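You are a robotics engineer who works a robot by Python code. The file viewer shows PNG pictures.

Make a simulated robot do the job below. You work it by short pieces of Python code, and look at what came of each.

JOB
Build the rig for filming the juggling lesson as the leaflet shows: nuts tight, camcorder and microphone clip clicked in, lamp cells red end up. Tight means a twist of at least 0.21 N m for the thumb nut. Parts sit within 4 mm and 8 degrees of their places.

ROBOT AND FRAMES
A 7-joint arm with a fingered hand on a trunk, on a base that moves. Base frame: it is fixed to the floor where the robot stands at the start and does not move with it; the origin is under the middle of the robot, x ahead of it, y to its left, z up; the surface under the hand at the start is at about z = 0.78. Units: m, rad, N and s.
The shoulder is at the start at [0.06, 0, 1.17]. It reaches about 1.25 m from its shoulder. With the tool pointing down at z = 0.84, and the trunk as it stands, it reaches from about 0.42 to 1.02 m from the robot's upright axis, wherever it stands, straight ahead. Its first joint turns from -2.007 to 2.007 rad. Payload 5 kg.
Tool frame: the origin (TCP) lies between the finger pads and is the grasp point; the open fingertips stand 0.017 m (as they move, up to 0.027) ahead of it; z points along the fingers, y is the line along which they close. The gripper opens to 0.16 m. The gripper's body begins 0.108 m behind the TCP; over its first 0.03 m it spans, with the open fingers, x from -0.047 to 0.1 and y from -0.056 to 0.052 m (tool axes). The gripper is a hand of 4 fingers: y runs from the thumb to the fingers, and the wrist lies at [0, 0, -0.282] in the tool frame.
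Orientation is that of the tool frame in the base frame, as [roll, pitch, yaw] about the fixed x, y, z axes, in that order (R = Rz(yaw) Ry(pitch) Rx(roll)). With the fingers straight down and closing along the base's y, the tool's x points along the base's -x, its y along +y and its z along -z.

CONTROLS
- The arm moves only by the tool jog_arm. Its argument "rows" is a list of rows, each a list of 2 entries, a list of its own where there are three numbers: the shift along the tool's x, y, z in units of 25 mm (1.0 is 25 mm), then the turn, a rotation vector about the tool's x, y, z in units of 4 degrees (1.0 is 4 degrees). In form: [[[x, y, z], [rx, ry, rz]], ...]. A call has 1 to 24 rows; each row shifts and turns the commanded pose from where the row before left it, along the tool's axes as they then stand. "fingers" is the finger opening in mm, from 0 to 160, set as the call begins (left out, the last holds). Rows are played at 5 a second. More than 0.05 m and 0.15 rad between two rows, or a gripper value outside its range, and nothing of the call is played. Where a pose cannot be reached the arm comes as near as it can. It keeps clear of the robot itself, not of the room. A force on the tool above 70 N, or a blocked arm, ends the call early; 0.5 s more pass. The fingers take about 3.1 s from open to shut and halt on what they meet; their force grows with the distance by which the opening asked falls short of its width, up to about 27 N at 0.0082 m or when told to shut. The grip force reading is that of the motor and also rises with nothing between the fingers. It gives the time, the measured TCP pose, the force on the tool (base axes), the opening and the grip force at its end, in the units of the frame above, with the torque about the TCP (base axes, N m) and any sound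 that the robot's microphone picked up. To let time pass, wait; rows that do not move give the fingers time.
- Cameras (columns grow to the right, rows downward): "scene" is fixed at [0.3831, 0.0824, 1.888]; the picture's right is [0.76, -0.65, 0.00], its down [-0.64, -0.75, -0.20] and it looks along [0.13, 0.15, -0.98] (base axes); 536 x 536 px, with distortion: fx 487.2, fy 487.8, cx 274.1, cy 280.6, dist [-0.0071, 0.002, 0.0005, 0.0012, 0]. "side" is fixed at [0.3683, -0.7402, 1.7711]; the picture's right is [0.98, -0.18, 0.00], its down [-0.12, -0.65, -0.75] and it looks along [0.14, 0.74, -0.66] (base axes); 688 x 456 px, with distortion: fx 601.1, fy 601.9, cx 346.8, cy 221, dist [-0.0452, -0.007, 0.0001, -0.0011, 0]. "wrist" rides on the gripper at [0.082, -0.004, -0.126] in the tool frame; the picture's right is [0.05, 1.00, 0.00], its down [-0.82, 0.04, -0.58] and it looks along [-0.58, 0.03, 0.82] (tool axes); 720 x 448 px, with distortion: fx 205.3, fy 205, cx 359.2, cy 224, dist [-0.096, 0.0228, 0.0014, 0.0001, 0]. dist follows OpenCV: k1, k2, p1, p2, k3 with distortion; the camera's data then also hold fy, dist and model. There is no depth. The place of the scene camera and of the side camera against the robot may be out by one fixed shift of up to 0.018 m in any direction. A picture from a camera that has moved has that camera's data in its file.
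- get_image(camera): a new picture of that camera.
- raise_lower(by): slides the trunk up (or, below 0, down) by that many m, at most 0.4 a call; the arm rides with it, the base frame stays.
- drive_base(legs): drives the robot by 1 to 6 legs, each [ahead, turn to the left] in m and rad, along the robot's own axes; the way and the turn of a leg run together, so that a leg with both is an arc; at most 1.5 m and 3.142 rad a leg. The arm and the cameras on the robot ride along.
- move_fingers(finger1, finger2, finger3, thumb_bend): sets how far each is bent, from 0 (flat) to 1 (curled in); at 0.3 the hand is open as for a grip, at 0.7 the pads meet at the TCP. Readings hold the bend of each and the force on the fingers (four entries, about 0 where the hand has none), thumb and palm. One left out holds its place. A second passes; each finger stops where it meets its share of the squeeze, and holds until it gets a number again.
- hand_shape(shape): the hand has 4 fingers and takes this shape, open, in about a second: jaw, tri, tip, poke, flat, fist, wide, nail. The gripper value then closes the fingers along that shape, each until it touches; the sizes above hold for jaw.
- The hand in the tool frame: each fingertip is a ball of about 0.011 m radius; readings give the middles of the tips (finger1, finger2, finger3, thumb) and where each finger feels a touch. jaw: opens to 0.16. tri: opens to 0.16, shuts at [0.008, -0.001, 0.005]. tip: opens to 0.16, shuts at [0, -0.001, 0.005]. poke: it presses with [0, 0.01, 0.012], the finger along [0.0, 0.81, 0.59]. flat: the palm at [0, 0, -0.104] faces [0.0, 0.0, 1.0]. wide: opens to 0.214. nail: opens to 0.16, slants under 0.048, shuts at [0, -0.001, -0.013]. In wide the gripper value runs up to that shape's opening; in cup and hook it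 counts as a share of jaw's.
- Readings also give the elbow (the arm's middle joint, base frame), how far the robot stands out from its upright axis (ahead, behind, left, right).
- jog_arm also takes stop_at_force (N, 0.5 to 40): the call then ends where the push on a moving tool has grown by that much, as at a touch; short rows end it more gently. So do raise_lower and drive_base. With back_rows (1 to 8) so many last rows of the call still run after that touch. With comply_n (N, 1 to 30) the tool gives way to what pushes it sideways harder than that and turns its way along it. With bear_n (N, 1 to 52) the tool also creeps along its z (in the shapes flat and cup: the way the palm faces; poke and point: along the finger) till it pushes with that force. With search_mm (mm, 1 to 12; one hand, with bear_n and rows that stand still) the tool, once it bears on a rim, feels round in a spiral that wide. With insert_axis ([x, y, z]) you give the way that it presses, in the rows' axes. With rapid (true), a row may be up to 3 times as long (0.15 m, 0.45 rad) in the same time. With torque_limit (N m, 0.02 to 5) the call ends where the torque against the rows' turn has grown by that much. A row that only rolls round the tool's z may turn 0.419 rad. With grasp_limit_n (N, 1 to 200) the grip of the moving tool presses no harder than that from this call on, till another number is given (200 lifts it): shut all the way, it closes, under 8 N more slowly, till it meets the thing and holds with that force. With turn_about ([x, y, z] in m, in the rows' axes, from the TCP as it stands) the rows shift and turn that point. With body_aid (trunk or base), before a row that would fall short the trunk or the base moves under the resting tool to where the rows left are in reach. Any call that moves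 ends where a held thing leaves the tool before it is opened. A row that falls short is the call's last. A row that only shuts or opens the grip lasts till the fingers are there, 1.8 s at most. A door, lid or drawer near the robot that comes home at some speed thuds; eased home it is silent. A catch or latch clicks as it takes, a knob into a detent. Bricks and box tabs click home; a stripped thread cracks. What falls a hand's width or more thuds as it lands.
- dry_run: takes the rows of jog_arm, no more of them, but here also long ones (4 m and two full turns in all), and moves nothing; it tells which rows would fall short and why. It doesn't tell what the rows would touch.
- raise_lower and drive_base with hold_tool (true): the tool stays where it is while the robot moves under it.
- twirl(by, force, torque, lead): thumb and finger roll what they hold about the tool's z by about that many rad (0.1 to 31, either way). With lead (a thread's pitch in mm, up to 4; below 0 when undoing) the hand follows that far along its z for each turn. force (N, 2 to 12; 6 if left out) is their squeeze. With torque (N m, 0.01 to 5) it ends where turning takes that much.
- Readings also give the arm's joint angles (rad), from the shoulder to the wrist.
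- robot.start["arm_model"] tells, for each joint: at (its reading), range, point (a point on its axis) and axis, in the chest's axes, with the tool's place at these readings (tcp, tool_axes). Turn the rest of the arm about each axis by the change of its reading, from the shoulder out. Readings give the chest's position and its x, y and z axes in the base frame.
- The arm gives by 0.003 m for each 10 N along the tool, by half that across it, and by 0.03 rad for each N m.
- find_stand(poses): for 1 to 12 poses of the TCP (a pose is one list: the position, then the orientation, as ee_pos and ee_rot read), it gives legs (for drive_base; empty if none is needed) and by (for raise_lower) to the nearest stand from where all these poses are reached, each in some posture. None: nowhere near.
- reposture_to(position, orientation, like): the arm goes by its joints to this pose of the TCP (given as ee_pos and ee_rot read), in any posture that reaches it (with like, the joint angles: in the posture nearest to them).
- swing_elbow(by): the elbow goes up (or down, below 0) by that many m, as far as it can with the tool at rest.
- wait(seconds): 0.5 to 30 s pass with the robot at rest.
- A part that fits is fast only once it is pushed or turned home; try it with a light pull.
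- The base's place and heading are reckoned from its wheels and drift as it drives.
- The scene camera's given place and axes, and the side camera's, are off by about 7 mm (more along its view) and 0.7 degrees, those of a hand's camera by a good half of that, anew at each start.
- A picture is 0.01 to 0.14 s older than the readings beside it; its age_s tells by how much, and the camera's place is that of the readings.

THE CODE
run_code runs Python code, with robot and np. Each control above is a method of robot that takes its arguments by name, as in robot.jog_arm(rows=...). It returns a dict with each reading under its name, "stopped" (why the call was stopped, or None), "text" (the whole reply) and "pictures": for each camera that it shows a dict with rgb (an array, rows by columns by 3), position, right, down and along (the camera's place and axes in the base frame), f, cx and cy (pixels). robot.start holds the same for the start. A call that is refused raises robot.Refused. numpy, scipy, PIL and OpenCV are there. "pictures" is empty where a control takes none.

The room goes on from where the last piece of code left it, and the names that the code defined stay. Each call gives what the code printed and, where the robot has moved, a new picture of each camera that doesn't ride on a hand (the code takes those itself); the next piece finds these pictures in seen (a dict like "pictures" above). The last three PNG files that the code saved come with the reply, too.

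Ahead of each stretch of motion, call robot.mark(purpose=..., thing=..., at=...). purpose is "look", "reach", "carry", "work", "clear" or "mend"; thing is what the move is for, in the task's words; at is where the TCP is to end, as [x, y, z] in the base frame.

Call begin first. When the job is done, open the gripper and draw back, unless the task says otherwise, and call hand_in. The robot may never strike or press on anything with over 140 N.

Request:
begin()

```text
The code runs in /workdir/runs/start0.
time_s: 0.0
ee_pos: [0.3296, 0.5471, 1.119]
ee_rot: [3.141, -0.002, -3.14]
contact_force: [0.1, -0.2, -0.1]
wrist_torque: [-0.01, 0.02, 0.0]
finger_gap: 0.1598
grip_force: 0.1
shape: jaw
bend: [0.3, 0.3, 0.3, 0.3]
finger forces: [0.0, 0.1, 0.1, 0.0, 0.1, 0.1]
fingertips: [[0.0293, 0.0896, 0.0062], [-0.0003, 0.0896, 0.0072], [-0.0299, 0.0901, 0.007], [0.0007, -0.0916, 0.0039]]
joint angles: [-0.688, 0.377, 0.527, 1.838, -0.225, 0.986, -0.262]
elbow: [0.2152, 0.1522, 1.6206]
trunk travel left (down, up): [-0.525, 0.465]
robot x, y, heading: [-0.0029, 0.0, 0.002]
stands out: [0.385, 0.31, 0.649, 0.35]
chest position: [0.0001, -0.0003, 1.1702]
chest axes: [[1.0, 0.0, 0.0], [0.0, 1.0, -0.0003], [0.0, 0.0003, 1.0]]
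at 0 s; pictures: scene, side
```

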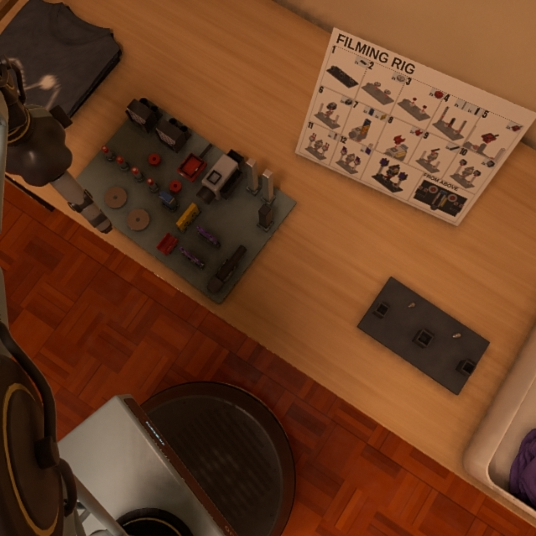

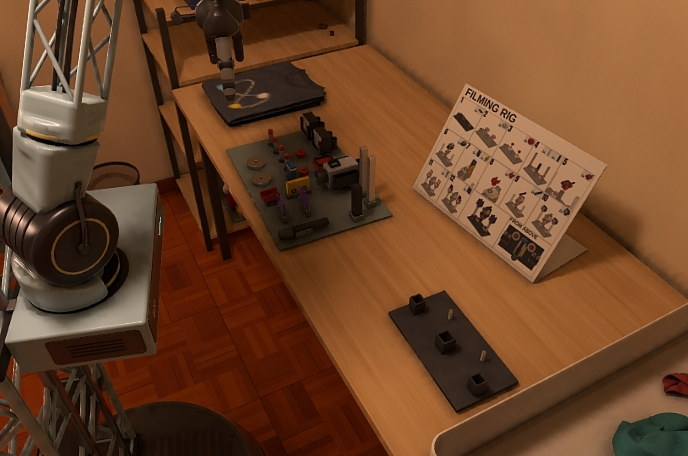

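```python
import cv2, numpy as np
from PIL import Image
print(robot.start.keys())
for k,v in robot.start.items():
    if k not in('pictures',): print(k, v)
for k,p in robot.start['pictures'].items():
    print(k,{a:(b if a!='rgb' else b.shape) for a,b in p.items()})
w=robot.get_image(camera='wrist')
print(w.keys())
p=w['pictures']['wrist']
print({a:(b if a!='rgb' else b.shape) for a,b in p.items()})
Image.fromarray(p['rgb']).save('w0.png')
def crop(img,x0,y0,x1,y1,s,name):
    c=img[y0:y1,x0:x1]
    c=cv2.resize(c,None,fx=s,fy=s,interpolation=cv2.INTER_CUBIC)
    Image.fromarray(c).save(name)
sc=robot.start['pictures']['scene']['rgb']; sd=robot.start['pictures']['side']['rgb']
crop(sc,285,15,536,235,5,'a.png')
crop(sd,405,75,615,290,5,'b.png')
```

```text
dict_keys(['stopped', 'text', 'time_s', 'ee_pos', 'ee_rot', 'contact_force', 'wrist_torque', 'finger_gap', 'grip_force', 'shape', 'bend', 'finger forces', 'fingertips', 'joint angles', 'elbow', 'trunk travel left (down, up)', 'robot x, y, heading', 'stands out', 'chest position', 'chest axes', 'pictures', 'arm_model'])
stopped None
text time_s: 0.0
ee_pos: [0.3296, 0.5471, 1.119]
ee_rot: [3.141, -0.002, -3.14]
contact_force: [0.1, -0.2, -0.1]
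wrist_torque: [-0.01, 0.02, 0.0]
finger_gap: 0.1598
grip_force: 0.1
shape: jaw
bend: [0.3, 0.3, 0.3, 0.3]
finger forces: [0.0, 0.1, 0.1, 0.0, 0.1, 0.1]
fingertips: [[0.0293, 0.0896, 0.0062], [-0.0003, 0.0896, 0.0072], [-0.0299, 0.0901, 0.007], [0.0007, -0.0916, 0.0039]]
joint angles: [-0.688, 0.377, 0.527, 1.838, -0.225, 0.986, -0.262]
elbow: [0.2152, 0.1522, 1.6206]
trunk travel left (down, up): [-0.525, 0.465]
robot x, y, heading: [-0.0029, 0.0, 0.002]
stands out: [0.385, 0.31, 0.649, 0.35]
chest position: [0.0001, -0.0003, 1.1702]
chest axes: [[1.0, 0.0, 0.0], [0.0, 1.0, -0.0003], [0.0, 0.0003, 1.0]]
time_s 0.0
ee_pos [0.3296, 0.5471, 1.119]
ee_rot [3.141, -0.002, -3.14]
contact_force [0.1, -0.2, -0.1]
wrist_torque [-0.01, 0.02, 0.0]
finger_gap 0.1598
grip_force 0.1
shape jaw
bend [0.3, 0.3, 0.3, 0.3]
finger forces [0.0, 0.1, 0.1, 0.0, 0.1, 0.1]
fingertips [[0.0293, 0.0896, 0.0062], [-0.0003, 0.0896, 0.0072], [-0.0299, 0.0901, 0.007], [0.0007, -0.0916, 0.0039]]
joint angles [-0.688, 0.377, 0.527, 1.838, -0.225, 0.986, -0.262]
elbow [0.2152, 0.1522, 1.6206]
trunk travel left (down, up) [-0.525, 0.465]
robot x, y, heading [-0.0029, 0.0, 0.002]
stands out [0.385, 0.31, 0.649, 0.35]
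chest position [0.0001, -0.0003, 1.1702]
chest axes [[1.0, 0.0, 0.0], [0.0, 1.0, -0.0003], [0.0, 0.0003, 1.0]]
arm_model {'at': [-0.68749, 0.37769, 0.52761, 1.83766, -0.2248, 0.98559, -0.26145], 'range': [[-1.95477, 1.95477], [-0.31416, 2.70526], [-2.56563, 2.56563], [0.03491, 2.56563], [-2.86234, 2.86234], [-2.00713, 2.00713], [-3.00197, 3.00197]], 'point': [[0.06, -0.0003, -0.0999], [0.06, -0.0003, 0.0001], [0.1026, 0.0347, 0.1393], [0.2152, 0.1552, 0.4504], [0.2623, 0.2939, 0.4041], [0.3297, 0.5463, 0.231], [0.3298, 0.5463, 0.161]], 'axis': [[0.0, 0.0003, -1.0], [-0.6346, 0.7729, 0.0002], [0.2849, 0.2337, 0.9296], [-0.91, 0.3707, 0.1857], [0.2154, 0.8054, -0.5522], [-0.9661, 0.2583, -0.0001], [0.0002, 0.0001, -1.0]], 'slides': [False, False, False, False, False, False, False], 'tcp': [0.3298, 0.5463, -0.0507], 'tool_axes': [[-1.0, -0.0002, -0.0002], [-0.0002, 1.0, 0.0001], [0.0002, 0.0001, -1.0]]}
scene {'position': array([0.3831, 0.0824, 1.888 ]), 'right': array([ 0.7608, -0.6489,  0.    ]), 'down': array([-0.6362, -0.7459, -0.197 ]), 'along': array([ 0.1278,  0.1499, -0.9804]), 'f': 487.2, 'cx': 274.1, 'cy': 280.6, 'fy': 487.8, 'dist': array([-0.0071,  0.002 ,  0.0005,  0.0012,  0.    ]), 'model': 'radial', 'age_s': 0.062, 'rgb': (536, 536, 3)}
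wrist {'position': array([0.2494, 0.5439, 1.2444]), 'right': array([-0.051 ,  0.9987,  0.0014]), 'down': array([0.8147, 0.0409, 0.5783]), 'along': array([ 0.5776,  0.0306, -0.8157]), 'f': 205.3, 'cx': 359.2, 'cy': 224.0, 'fy': 205.0, 'dist': array([-0.096 ,  0.0228,  0.0014,  0.0001,  0.    ]), 'model': 'radial', 'age_s': 0.032, 'rgb': (448, 720, 3)}
side {'position': array([ 0.3683, -0.7402,  1.7711]), 'right': array([ 0.9834, -0.1816,  0.    ]), 'down': array([-0.1192, -0.6454, -0.7544]), 'along': array([ 0.137 ,  0.7419, -0.6564]), 'f': 601.1, 'cx': 346.8, 'cy': 221.0, 'fy': 601.9, 'dist': array([-0.0452, -0.007 ,  0.0001, -0.0011,  0.    ]), 'model': 'radial', 'age_s': 0.122, 'rgb': (456, 688, 3)}
dict_keys(['stopped', 'text', 'taken', 'pictures'])
{'position': array([0.2494, 0.5439, 1.2444]), 'right': array([-0.051 ,  0.9987,  0.0014]), 'down': array([0.8147, 0.0409, 0.5783]), 'along': array([ 0.5776,  0.0306, -0.8157]), 'f': 205.3, 'cx': 359.2, 'cy': 224.0, 'fy': 205.0, 'dist': array([-0.096 ,  0.0228,  0.0014,  0.0001,  0.    ]), 'model': 'radial', 'age_s': 0.032, 'rgb': (448, 720, 3)}
at 0 s; pictures: w0.png, a.png, b.png
```

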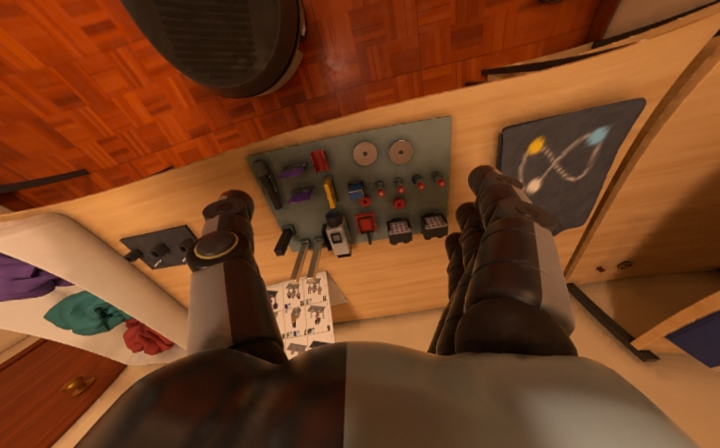

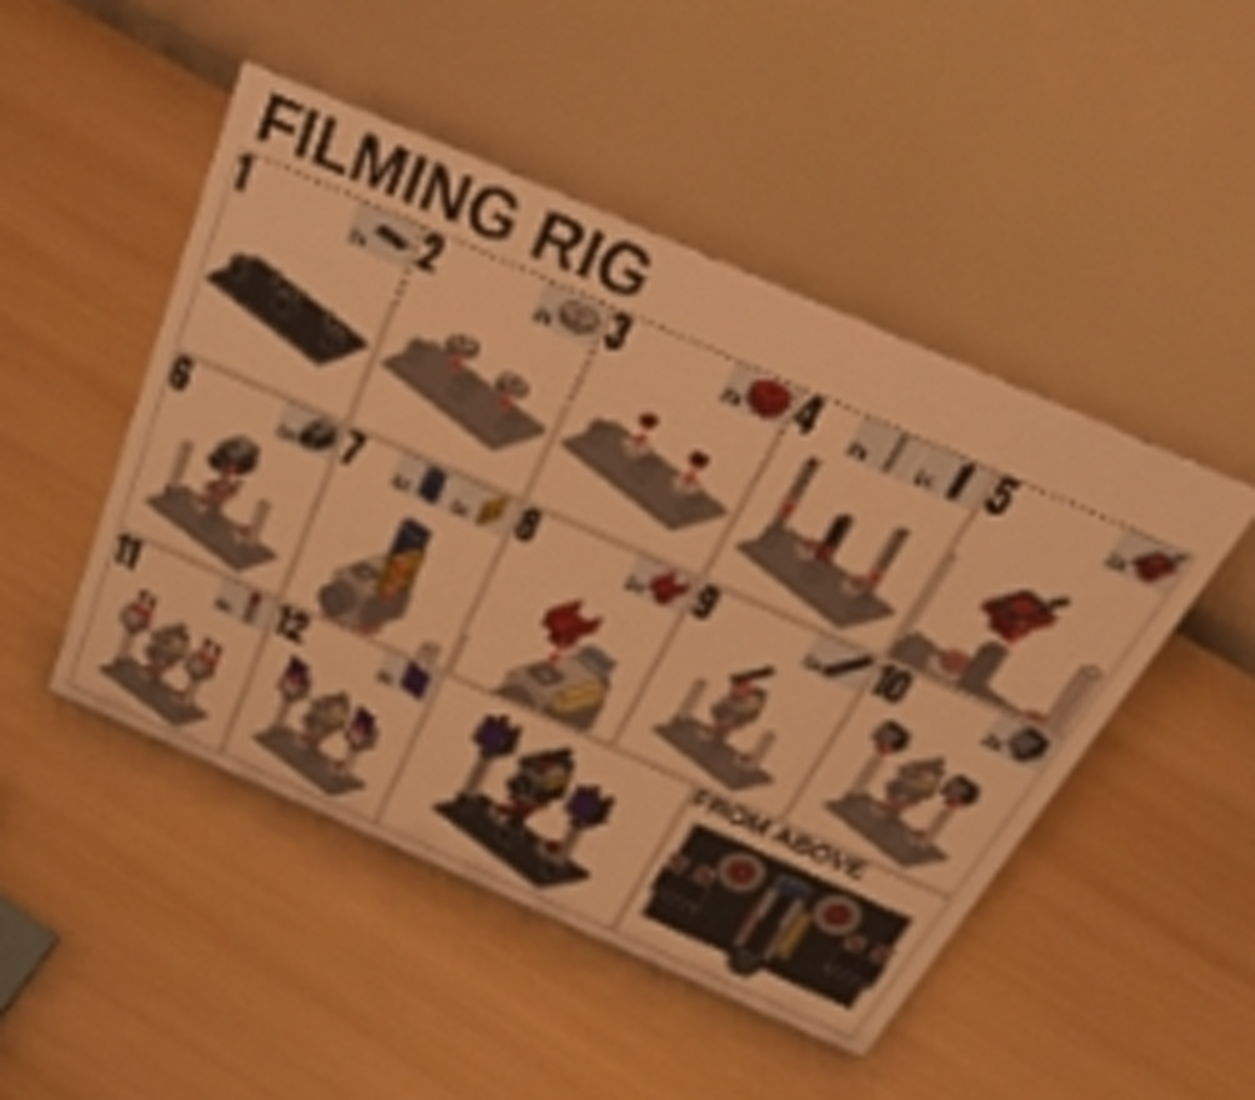

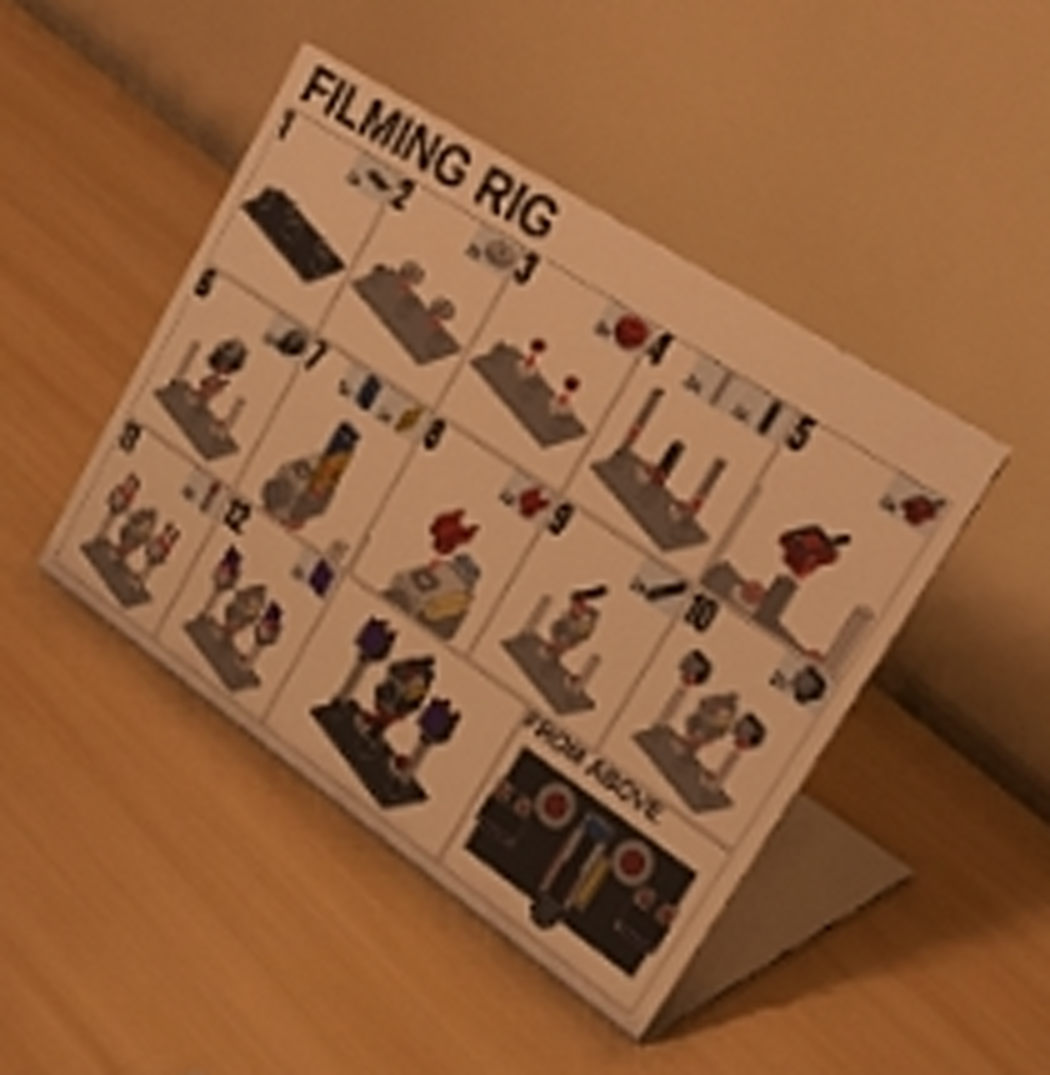

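```python
def grab(cam,n=1):
    ps=[robot.get_image(camera=cam)['pictures'][cam] for i in range(n)]
    p=dict(ps[-1]); p['rgb']=np.mean([q['rgb'].astype(np.float32) for q in ps],0)
    return p
def enh(img,g=0.65,wb=True):
    a=img.astype(np.float32)/255
    if wb: a=a*np.array([1.0,1.3,1.65])
    a=np.clip(a*1.25,0,1)**g
    return (a*255).astype(np.uint8)
def crop(img,x0,y0,x1,y1,s,name,g=0.7):
    c=img[y0:y1,x0:x1].astype(np.float32)
    c=cv2.resize(c,None,fx=s,fy=s,interpolation=cv2.INTER_CUBIC)
    Image.fromarray(enh(np.clip(c,0,255),g)).save(name)
import time
t=time.time()
SC0=grab('scene',8); SD0=grab('side',8); W0=grab('wrist',8)
print(time.time()-t)
crop(SC0['rgb'],70,90,305,310,5,'a.png')
crop(SD0['rgb'],220,100,400,255,7,'b.png')
crop(W0['rgb'],240,105,460,285,6,'c.png')
```

```text
14.955502271652222
at 0 s; pictures: a.png, b.png, c.png
```

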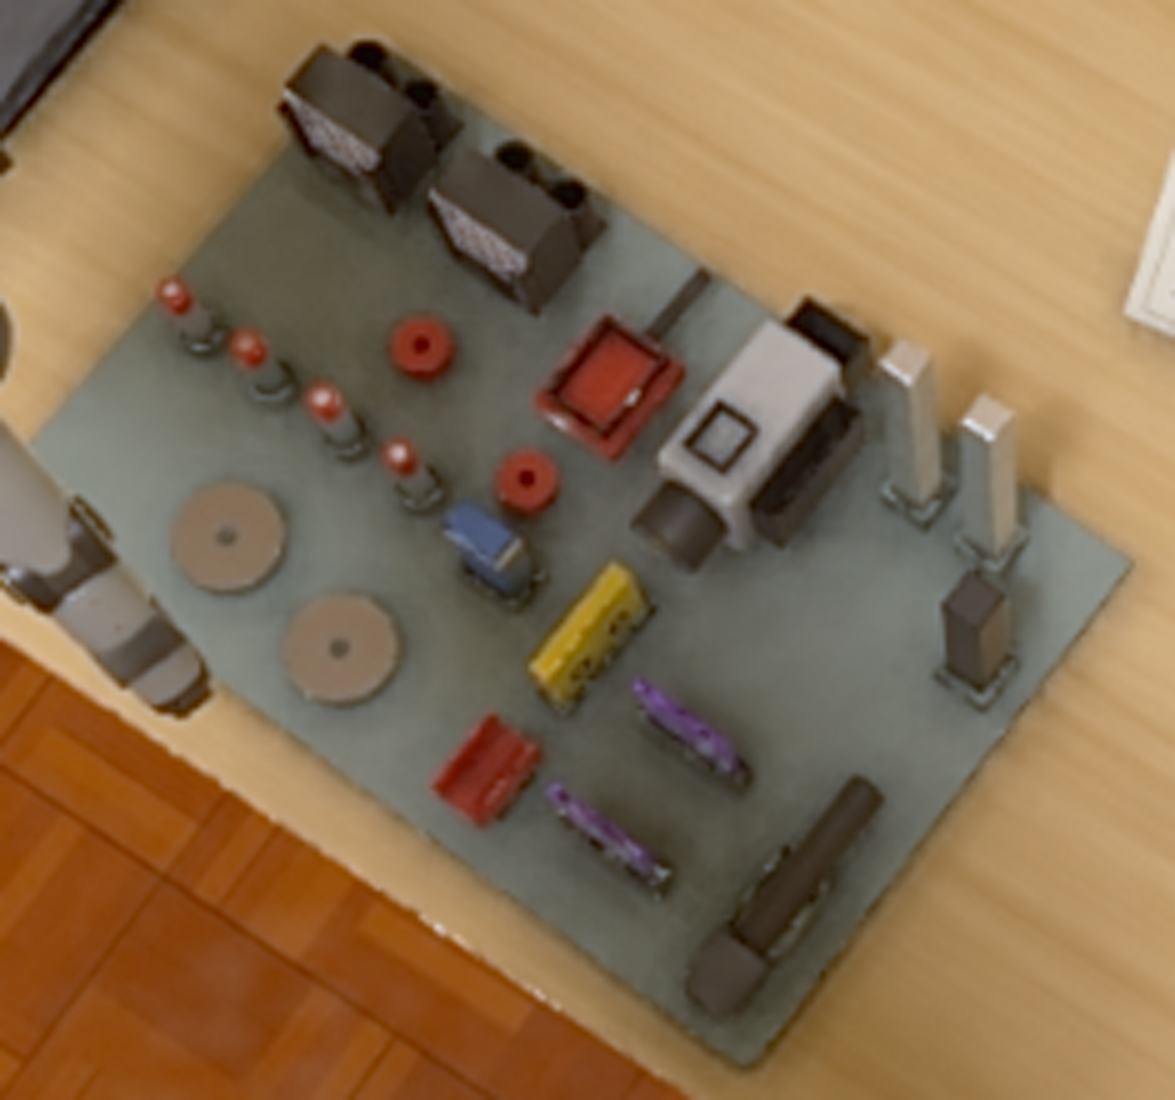

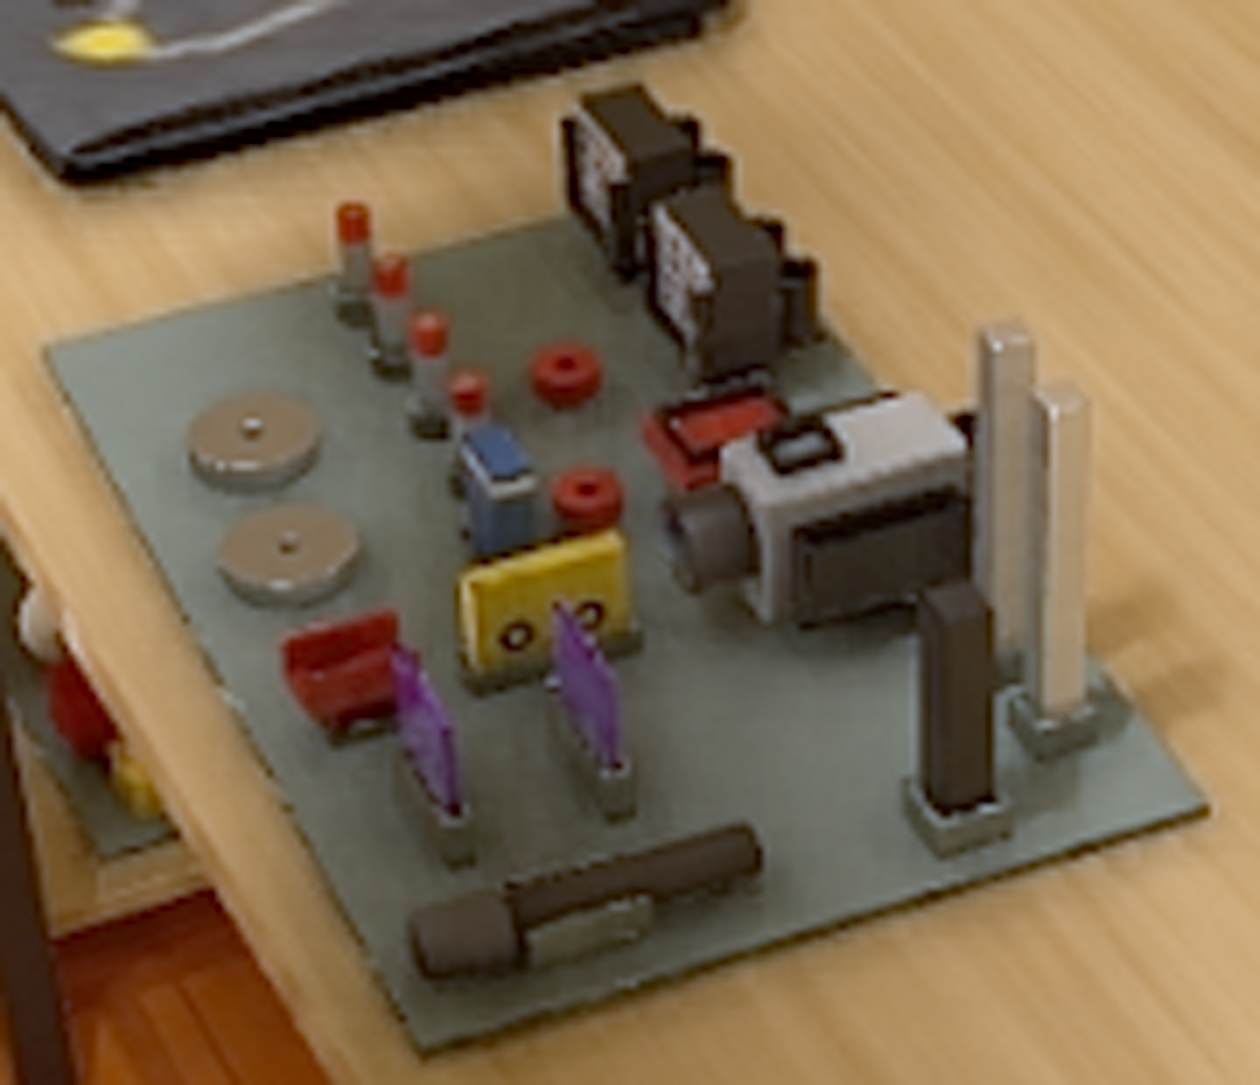

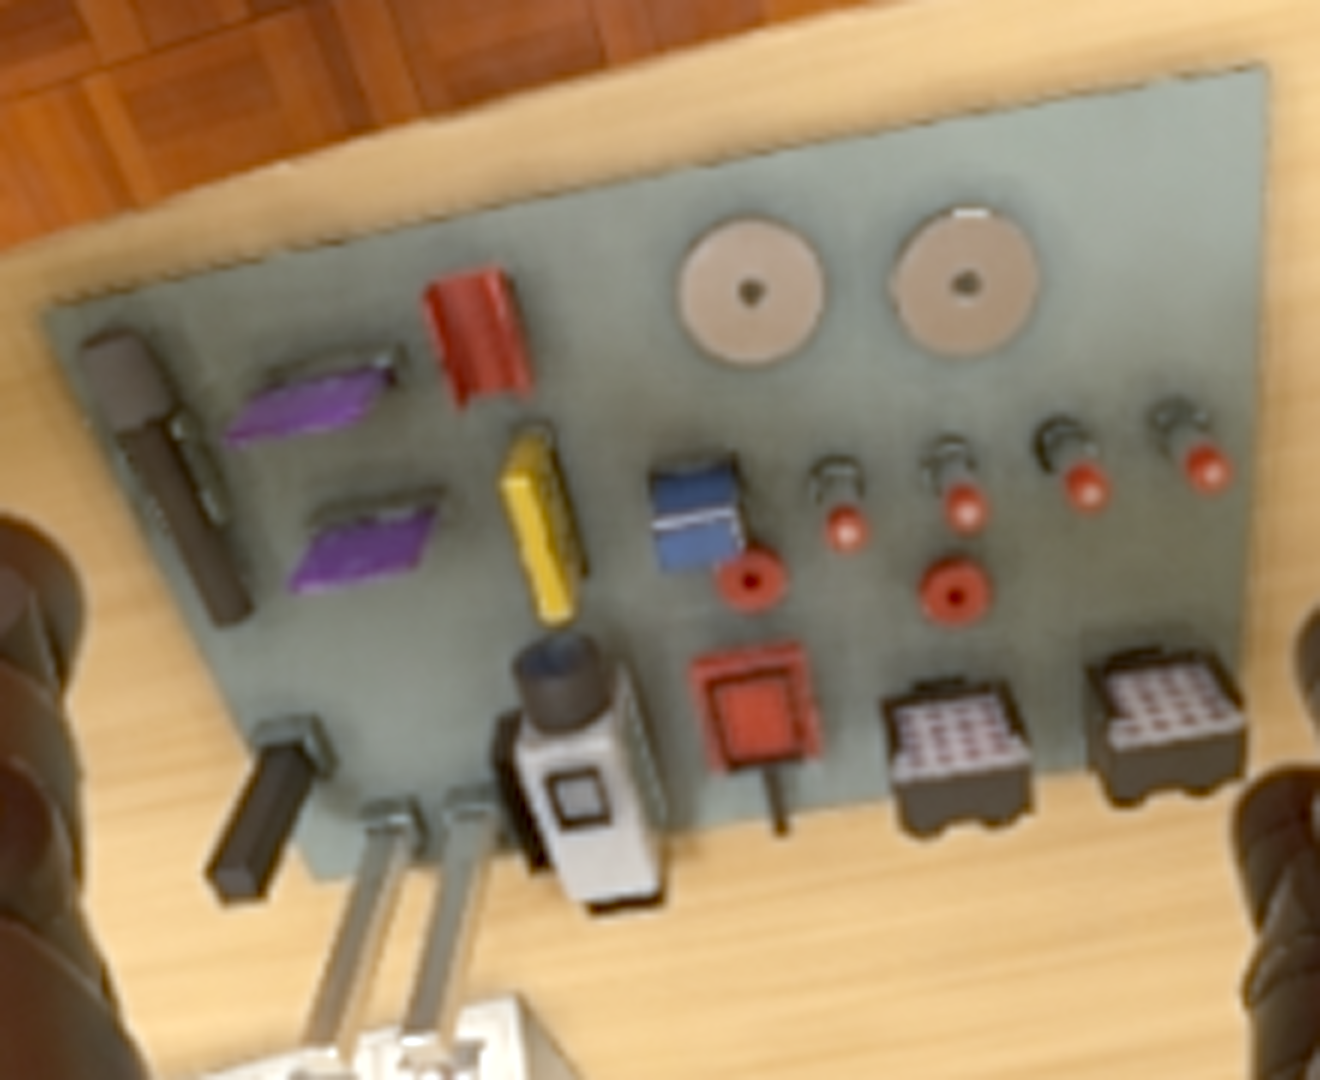

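```python
def rect(img,quad,W,H,name,g=0.8):
    M=cv2.getPerspectiveTransform(np.float32(quad),np.float32([[0,0],[W,0],[W,H],[0,H]]))
    o=cv2.warpPerspective(img.astype(np.float32),M,(W,H),flags=cv2.INTER_LANCZOS4)
    o=o+1.0*(o-cv2.GaussianBlur(o,(0,0),5))
    o=enh(np.clip(o*0.85,0,255),g)
    if name: Image.fromarray(o).save(name)
    return o
q1=[(285+x/5-0.4,15+y/5-0.4) for x,y in [(243,60),(1270,490),(866,1055),(48,690)]]
q2=[(405+x/5-0.4,75+y/5-0.4) for x,y in [(305,42),(1012,447),(640,1040),(38,565)]]
rect(SC0['rgb'],q1,1600,1150,'a.png')
rect(SD0['rgb'],q2,1600,1150,'b.png')
a=enh(cv2.resize(SC0['rgb'][265:405,350:500],None,fx=5,fy=5,interpolation=cv2.INTER_CUBIC).clip(0,255),0.55)
b=enh(cv2.resize(SD0['rgb'][280:420,380:530],None,fx=5,fy=5,interpolation=cv2.INTER_CUBIC).clip(0,255),0.55)
Image.fromarray(np.hstack([a,b])).save('c.png')
```

```text
at 0 s; pictures: a.png, b.png, c.png
```

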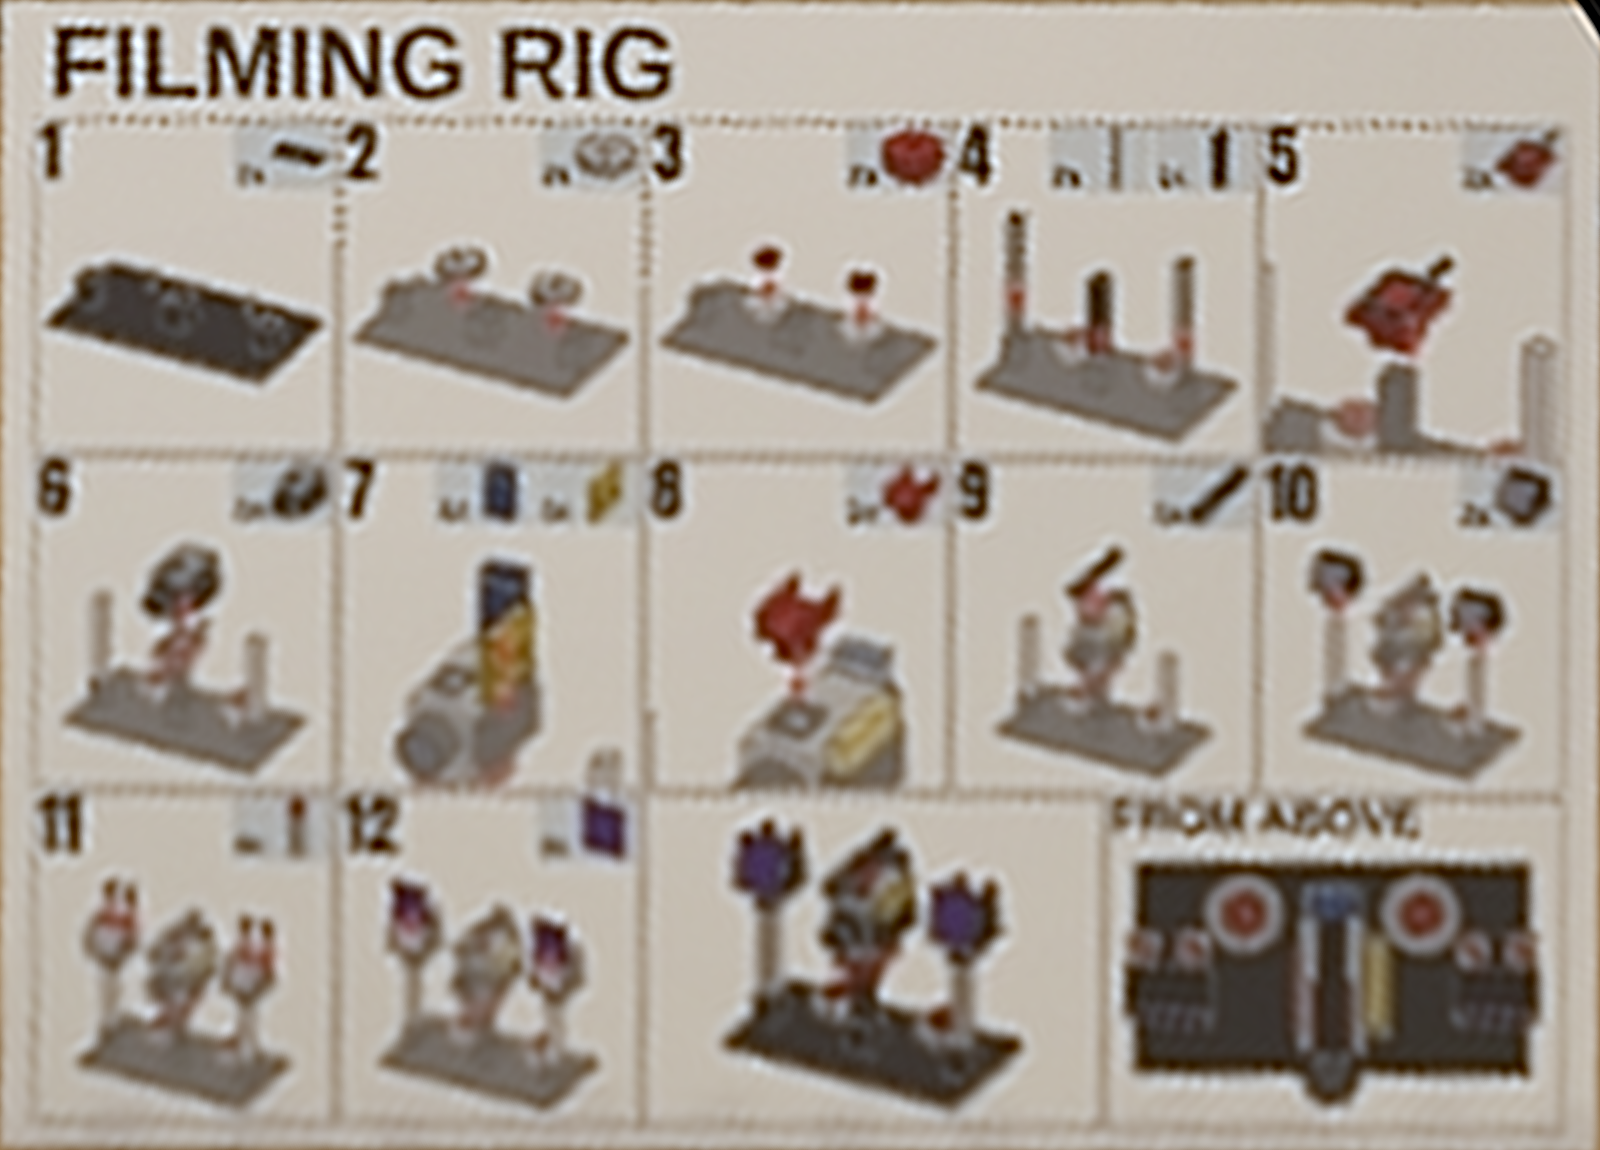

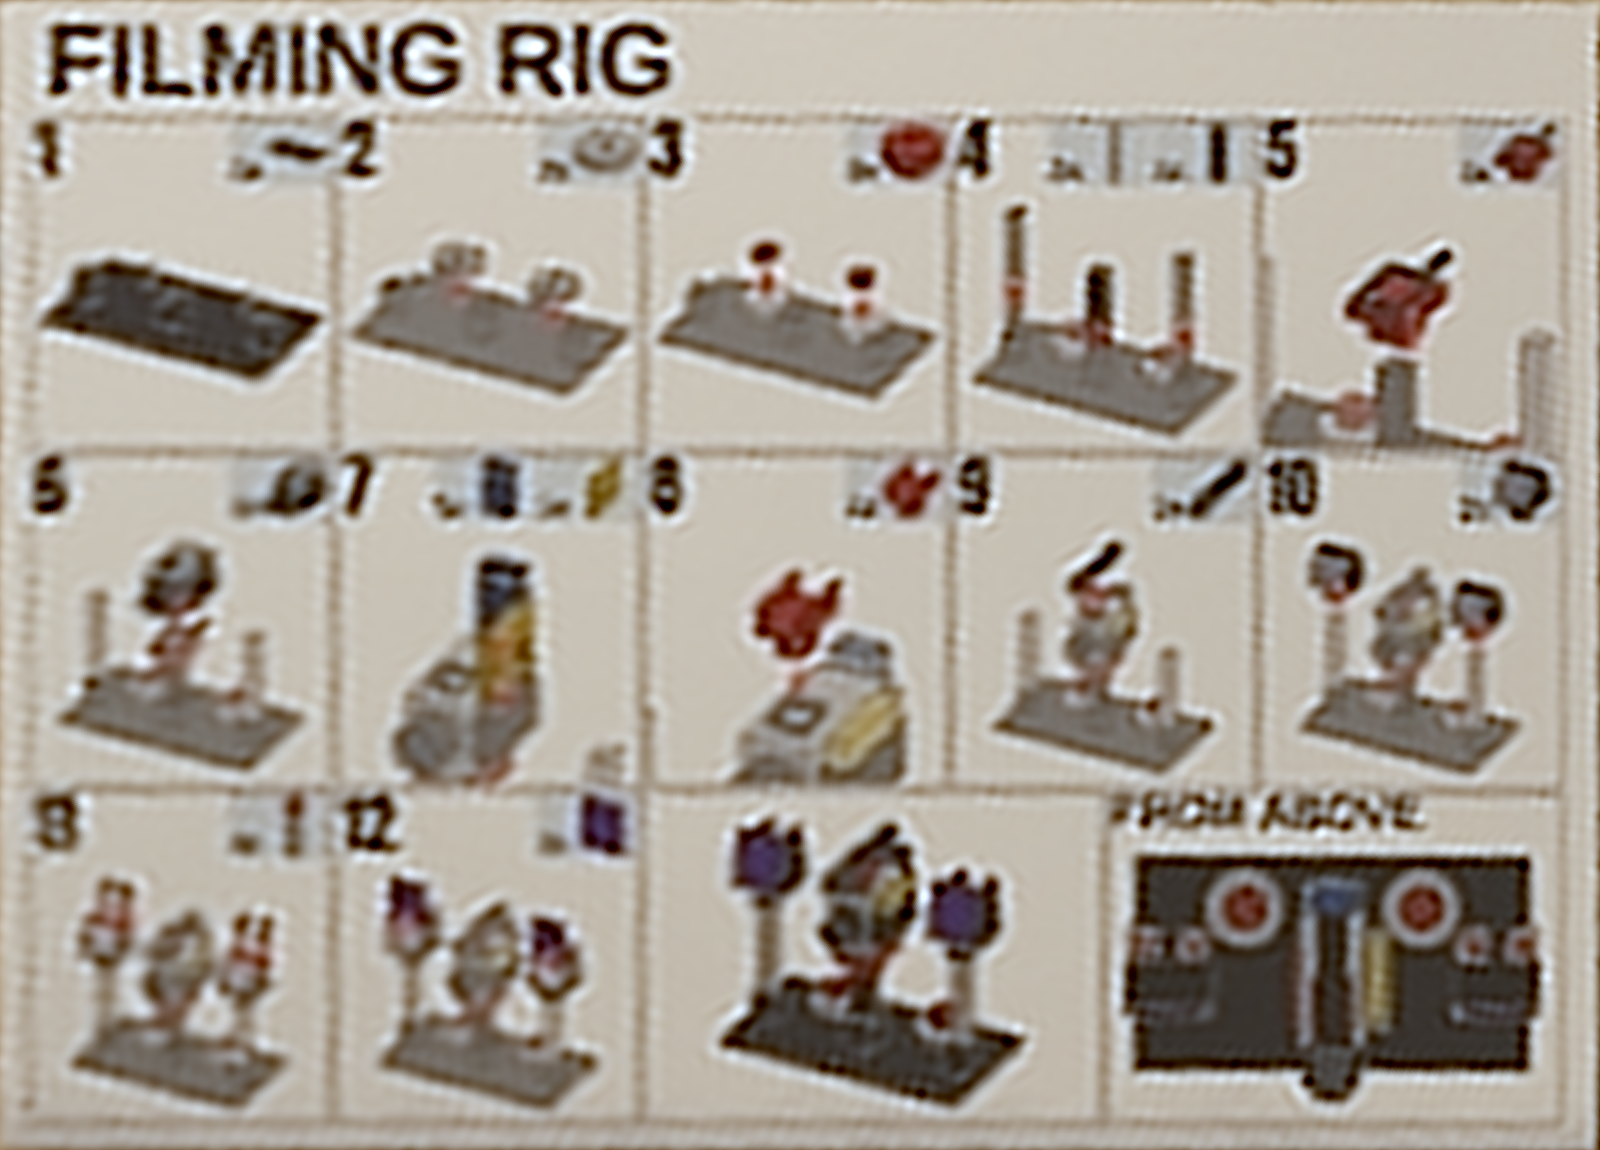

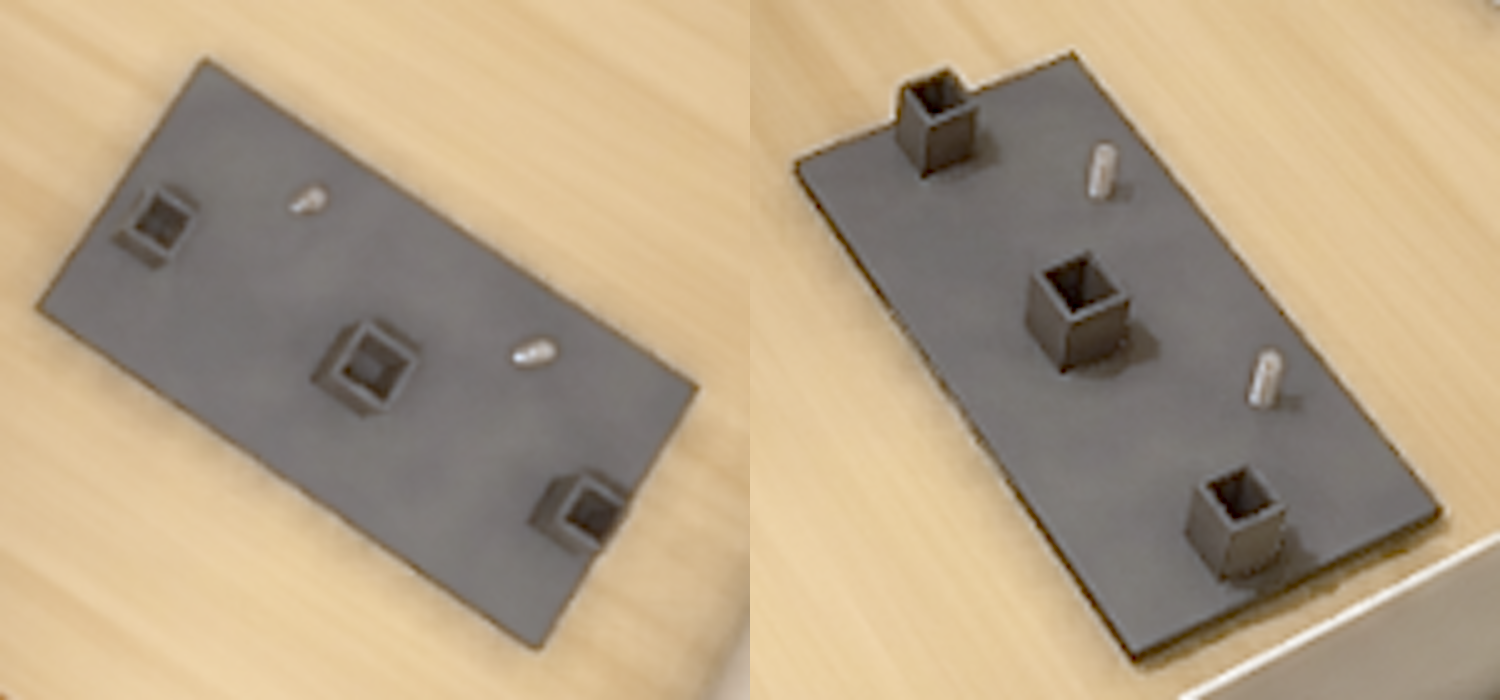

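```python
import os, pickle
print(os.cpu_count())
from scipy.spatial.transform import Rotation as Rot
from scipy.optimize import least_squares
def camR(p):
    R=np.stack([p['right'],p['down'],p['along']],1)
    U,S,Vt=np.linalg.svd(R); return U@Vt
def proj(p,X):
    X=np.asarray(X,float); c=(X-p['position'])@(p['R'] if 'R' in p else camR(p))
    x=c[...,0]/c[...,2]; y=c[...,1]/c[...,2]
    k1,k2,p1,p2,k3=p['dist']; r2=x*x+y*y; d=1+k1*r2+k2*r2*r2+k3*r2**3
    xd=x*d+2*p1*x*y+p2*(r2+2*x*x); yd=y*d+p1*(r2+2*y*y)+2*p2*x*y
    return np.stack([p['f']*xd+p['cx'],p['fy']*yd+p['cy']],-1)
def ray(p,uv):
    uv=np.asarray(uv,float)
    xd=(uv[...,0]-p['cx'])/p['f']; yd=(uv[...,1]-p['cy'])/p['fy']
    k1,k2,p1,p2,k3=p['dist']; x=xd.copy(); y=yd.copy()
    for i in range(40):
        r2=x*x+y*y; d=1+k1*r2+k2*r2*r2+k3*r2**3
        x=(xd-2*p1*x*y-p2*(r2+2*x*x))/d; y=(yd-p1*(r2+2*y*y)-2*p2*x*y)/d
    v=np.stack([x,y,np.ones_like(x)],-1)@(p['R'] if 'R' in p else camR(p)).T
    return v/np.linalg.norm(v,axis=-1,keepdims=True)
def onz(p,uv,z):
    r=ray(p,uv); return p['position']+r*((z-p['position'][2])/r[...,2])[...,None]
def tri(obs):
    A=np.zeros((3,3)); b=np.zeros(3)
    for p,uv in obs:
        r=ray(p,uv); M=np.eye(3)-np.outer(r,r); A+=M; b+=M@p['position']
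    X=np.linalg.solve(A,b)
    return X,[np.round(proj(p,X)-uv,2) for p,uv in obs]
def uc(x0,y0,s): return lambda x,y:np.array([x0+(x+.5)/s-.5,y0+(y+.5)/s-.5])
a=uc(70,90,5); b=uc(220,100,7); c=uc(240,105,6)
a2=uc(350,265,5); b2=lambda x,y:uc(380,280,5)(x-750,y)
P0={'disc1':[(SC0,a(227,537)),(SD0,b(253,430)),(W0,c(966,284))],
'disc2':[(SC0,a(339,649)),(SD0,b(289,545)),(W0,c(751,293))],
'nut1':[(SC0,a(421,345)),(SD0,b(566,364)),(W0,c(955,597))],
'nut2':[(SC0,a(526,479)),(SD0,b(588,489)),(W0,c(750,582))],
'matFR':[(SC0,a(750,1068)),(SD0,b(425,1050)),(W0,c(42,308))],
'matBR':[(SC0,a(1133,563)),(SD0,b(1210,805)),(W0,c(318,882))],
'matFL':[(SD0,b(43,348)),(W0,c(1267,64))],
'pole1':[(SC0,a(906,360)),(SD0,b(1006,335))],
'pole2':[(SC0,a(988,418)),(SD0,b(1062,397))],
'col':[(SC0,a(968,597)),(SD0,b(955,598)),(W0,c(236,882))],
'shoe':[(SC0,a(720,436)),(SD0,b(800,440)),(W0,c(579,799))],
'cell1':[(SC0,a(173,292)),(SD0,b(352,211)),(W0,c(1208,472))],
'cell4':[(SC0,a(399,455)),(SD0,b(468,383)),(W0,c(846,531))],
'pFL':[(SC0,a2(36,306)),(SD0,b2(795,163))],
'pBL':[(SC0,a2(206,58)),(SD0,b2(1074,50))],
'pBR':[(SC0,a2(700,387)),(SD0,b2(1443,510))],
'pFR':[(SC0,a2(540,652)),(SD0,b2(1134,655))],
'sockL':[(SC0,a2(163,219)),(SD0,b2(938,95))],
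'sockC':[(SC0,a2(372,365)),(SD0,b2(1081,285))],
'sockR':[(SC0,a2(592,511)),(SD0,b2(1242,493))],
'studL':[(SC0,a2(316,196)),(SD0,b2(1105,150))],
'studR':[(SC0,a2(545,349)),(SD0,b2(1271,358))],
}
np.set_printoptions(precision=4,suppress=True,linewidth=160)
for k,o in P0.items():
    X,r=tri(o); print(k,X,*r)
```

```text
2
disc1 [0.368  0.6392 0.81  ] [-0.05  0.94] [ 0.05 -0.03] [0.6  0.76]
disc2 [0.3757 0.5632 0.8082] [-0.02  0.33] [-0.19  0.07] [0.24 0.54]
nut1 [0.4944 0.655  0.8132] [-0.55  1.24] [0.14 0.42] [0.71 1.34]
nut2 [0.4917 0.5708 0.8124] [-0.5   0.69] [-0.09  0.44] [0.39 1.11]
matFR [0.3977 0.294  0.7888] [-0.79 -0.92] [-0.91  1.19] [-0.44  1.25]
matBR [0.6874 0.3633 0.7922] [-1.32 -0.63] [-0.36  1.73] [-0.31  1.34]
matFL [0.2879 0.7299 0.7983] [ 0.26 -0.08] [ 0.02 -0.41]
pole1 [0.6298 0.4476 0.9501] [-0.54  0.47] [ 0.58 -0.16]
pole2 [0.6396 0.4057 0.9513] [-0.22  0.18] [ 0.23 -0.07]
col [0.5946 0.3708 0.8927] [-1.3   0.01] [-0.49  1.8 ] [0.08 2.13]
shoe [0.5639 0.5063 0.8686] [-1.08  0.44] [-0.3   1.31] [0.33 1.94]
cell1 [0.4191 0.7299 0.8477] [-0.21  2.08] [0.45 0.17] [1.47 1.48]
cell4 [0.451  0.6024 0.8453] [-0.57  0.91] [-0.05  0.45] [0.54 1.39]
pFL [0.6004 0.0505 0.8053] [ 0.94 -0.73] [-1.23  0.29]
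pBL [0.7321 0.0837 0.8127] [ 0.7  -0.53] [-0.87  0.26]
pBR [ 0.7973 -0.165   0.8128] [ 1.21 -0.8 ] [-1.59  0.49]
pFR [ 0.6646 -0.2005  0.8113] [ 1.31 -0.92] [-1.85  0.47]
sockL [0.6586 0.0439 0.8434] [ 0.47 -0.36] [-0.6   0.16]
sockC [ 0.6855 -0.0604  0.8428] [ 1.1 -0.8] [-1.43  0.4 ]
sockR [ 0.713  -0.1644  0.8463] [ 1.32 -0.9 ] [-1.76  0.5 ]
studL [0.7186 0.0077 0.8373] [ 0.75 -0.55] [-0.94  0.28]
studR [ 0.7478 -0.1043  0.8388] [ 1.03 -0.72] [-1.34  0.41]
at 0 s; pictures: none, as the robot has not moved
```

```python
crop(SD0['rgb'],170,0,290,120,6,'a.png')
crop(SC0['rgb'],0,50,150,260,5,'b.png')
crop(W0['rgb'],0,0,720,448,2,'c.png')
print(robot.dry_run(rows=[[[0,0,4],[0,0,0]]]))
print([m for m in dir(robot) if not m.startswith('_')])
```

```text
{'stopped': None, 'text': 'every row is in reach\nfingertips at the last pose, as now bent (base frame): [[0.3, 0.637, 1.012], [0.33, 0.637, 1.012], [0.36, 0.637, 1.012], [0.33, 0.455, 1.015]]', 'every row is in reach': '', 'fingertips at the last pose, as now bent (base frame)': [[0.3, 0.637, 1.012], [0.33, 0.637, 1.012], [0.36, 0.637, 1.012], [0.33, 0.455, 1.015]], 'pictures': {}}
['Refused', 'start']
at 0 s; pictures: scene, side, a.png, b.png, c.png
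```

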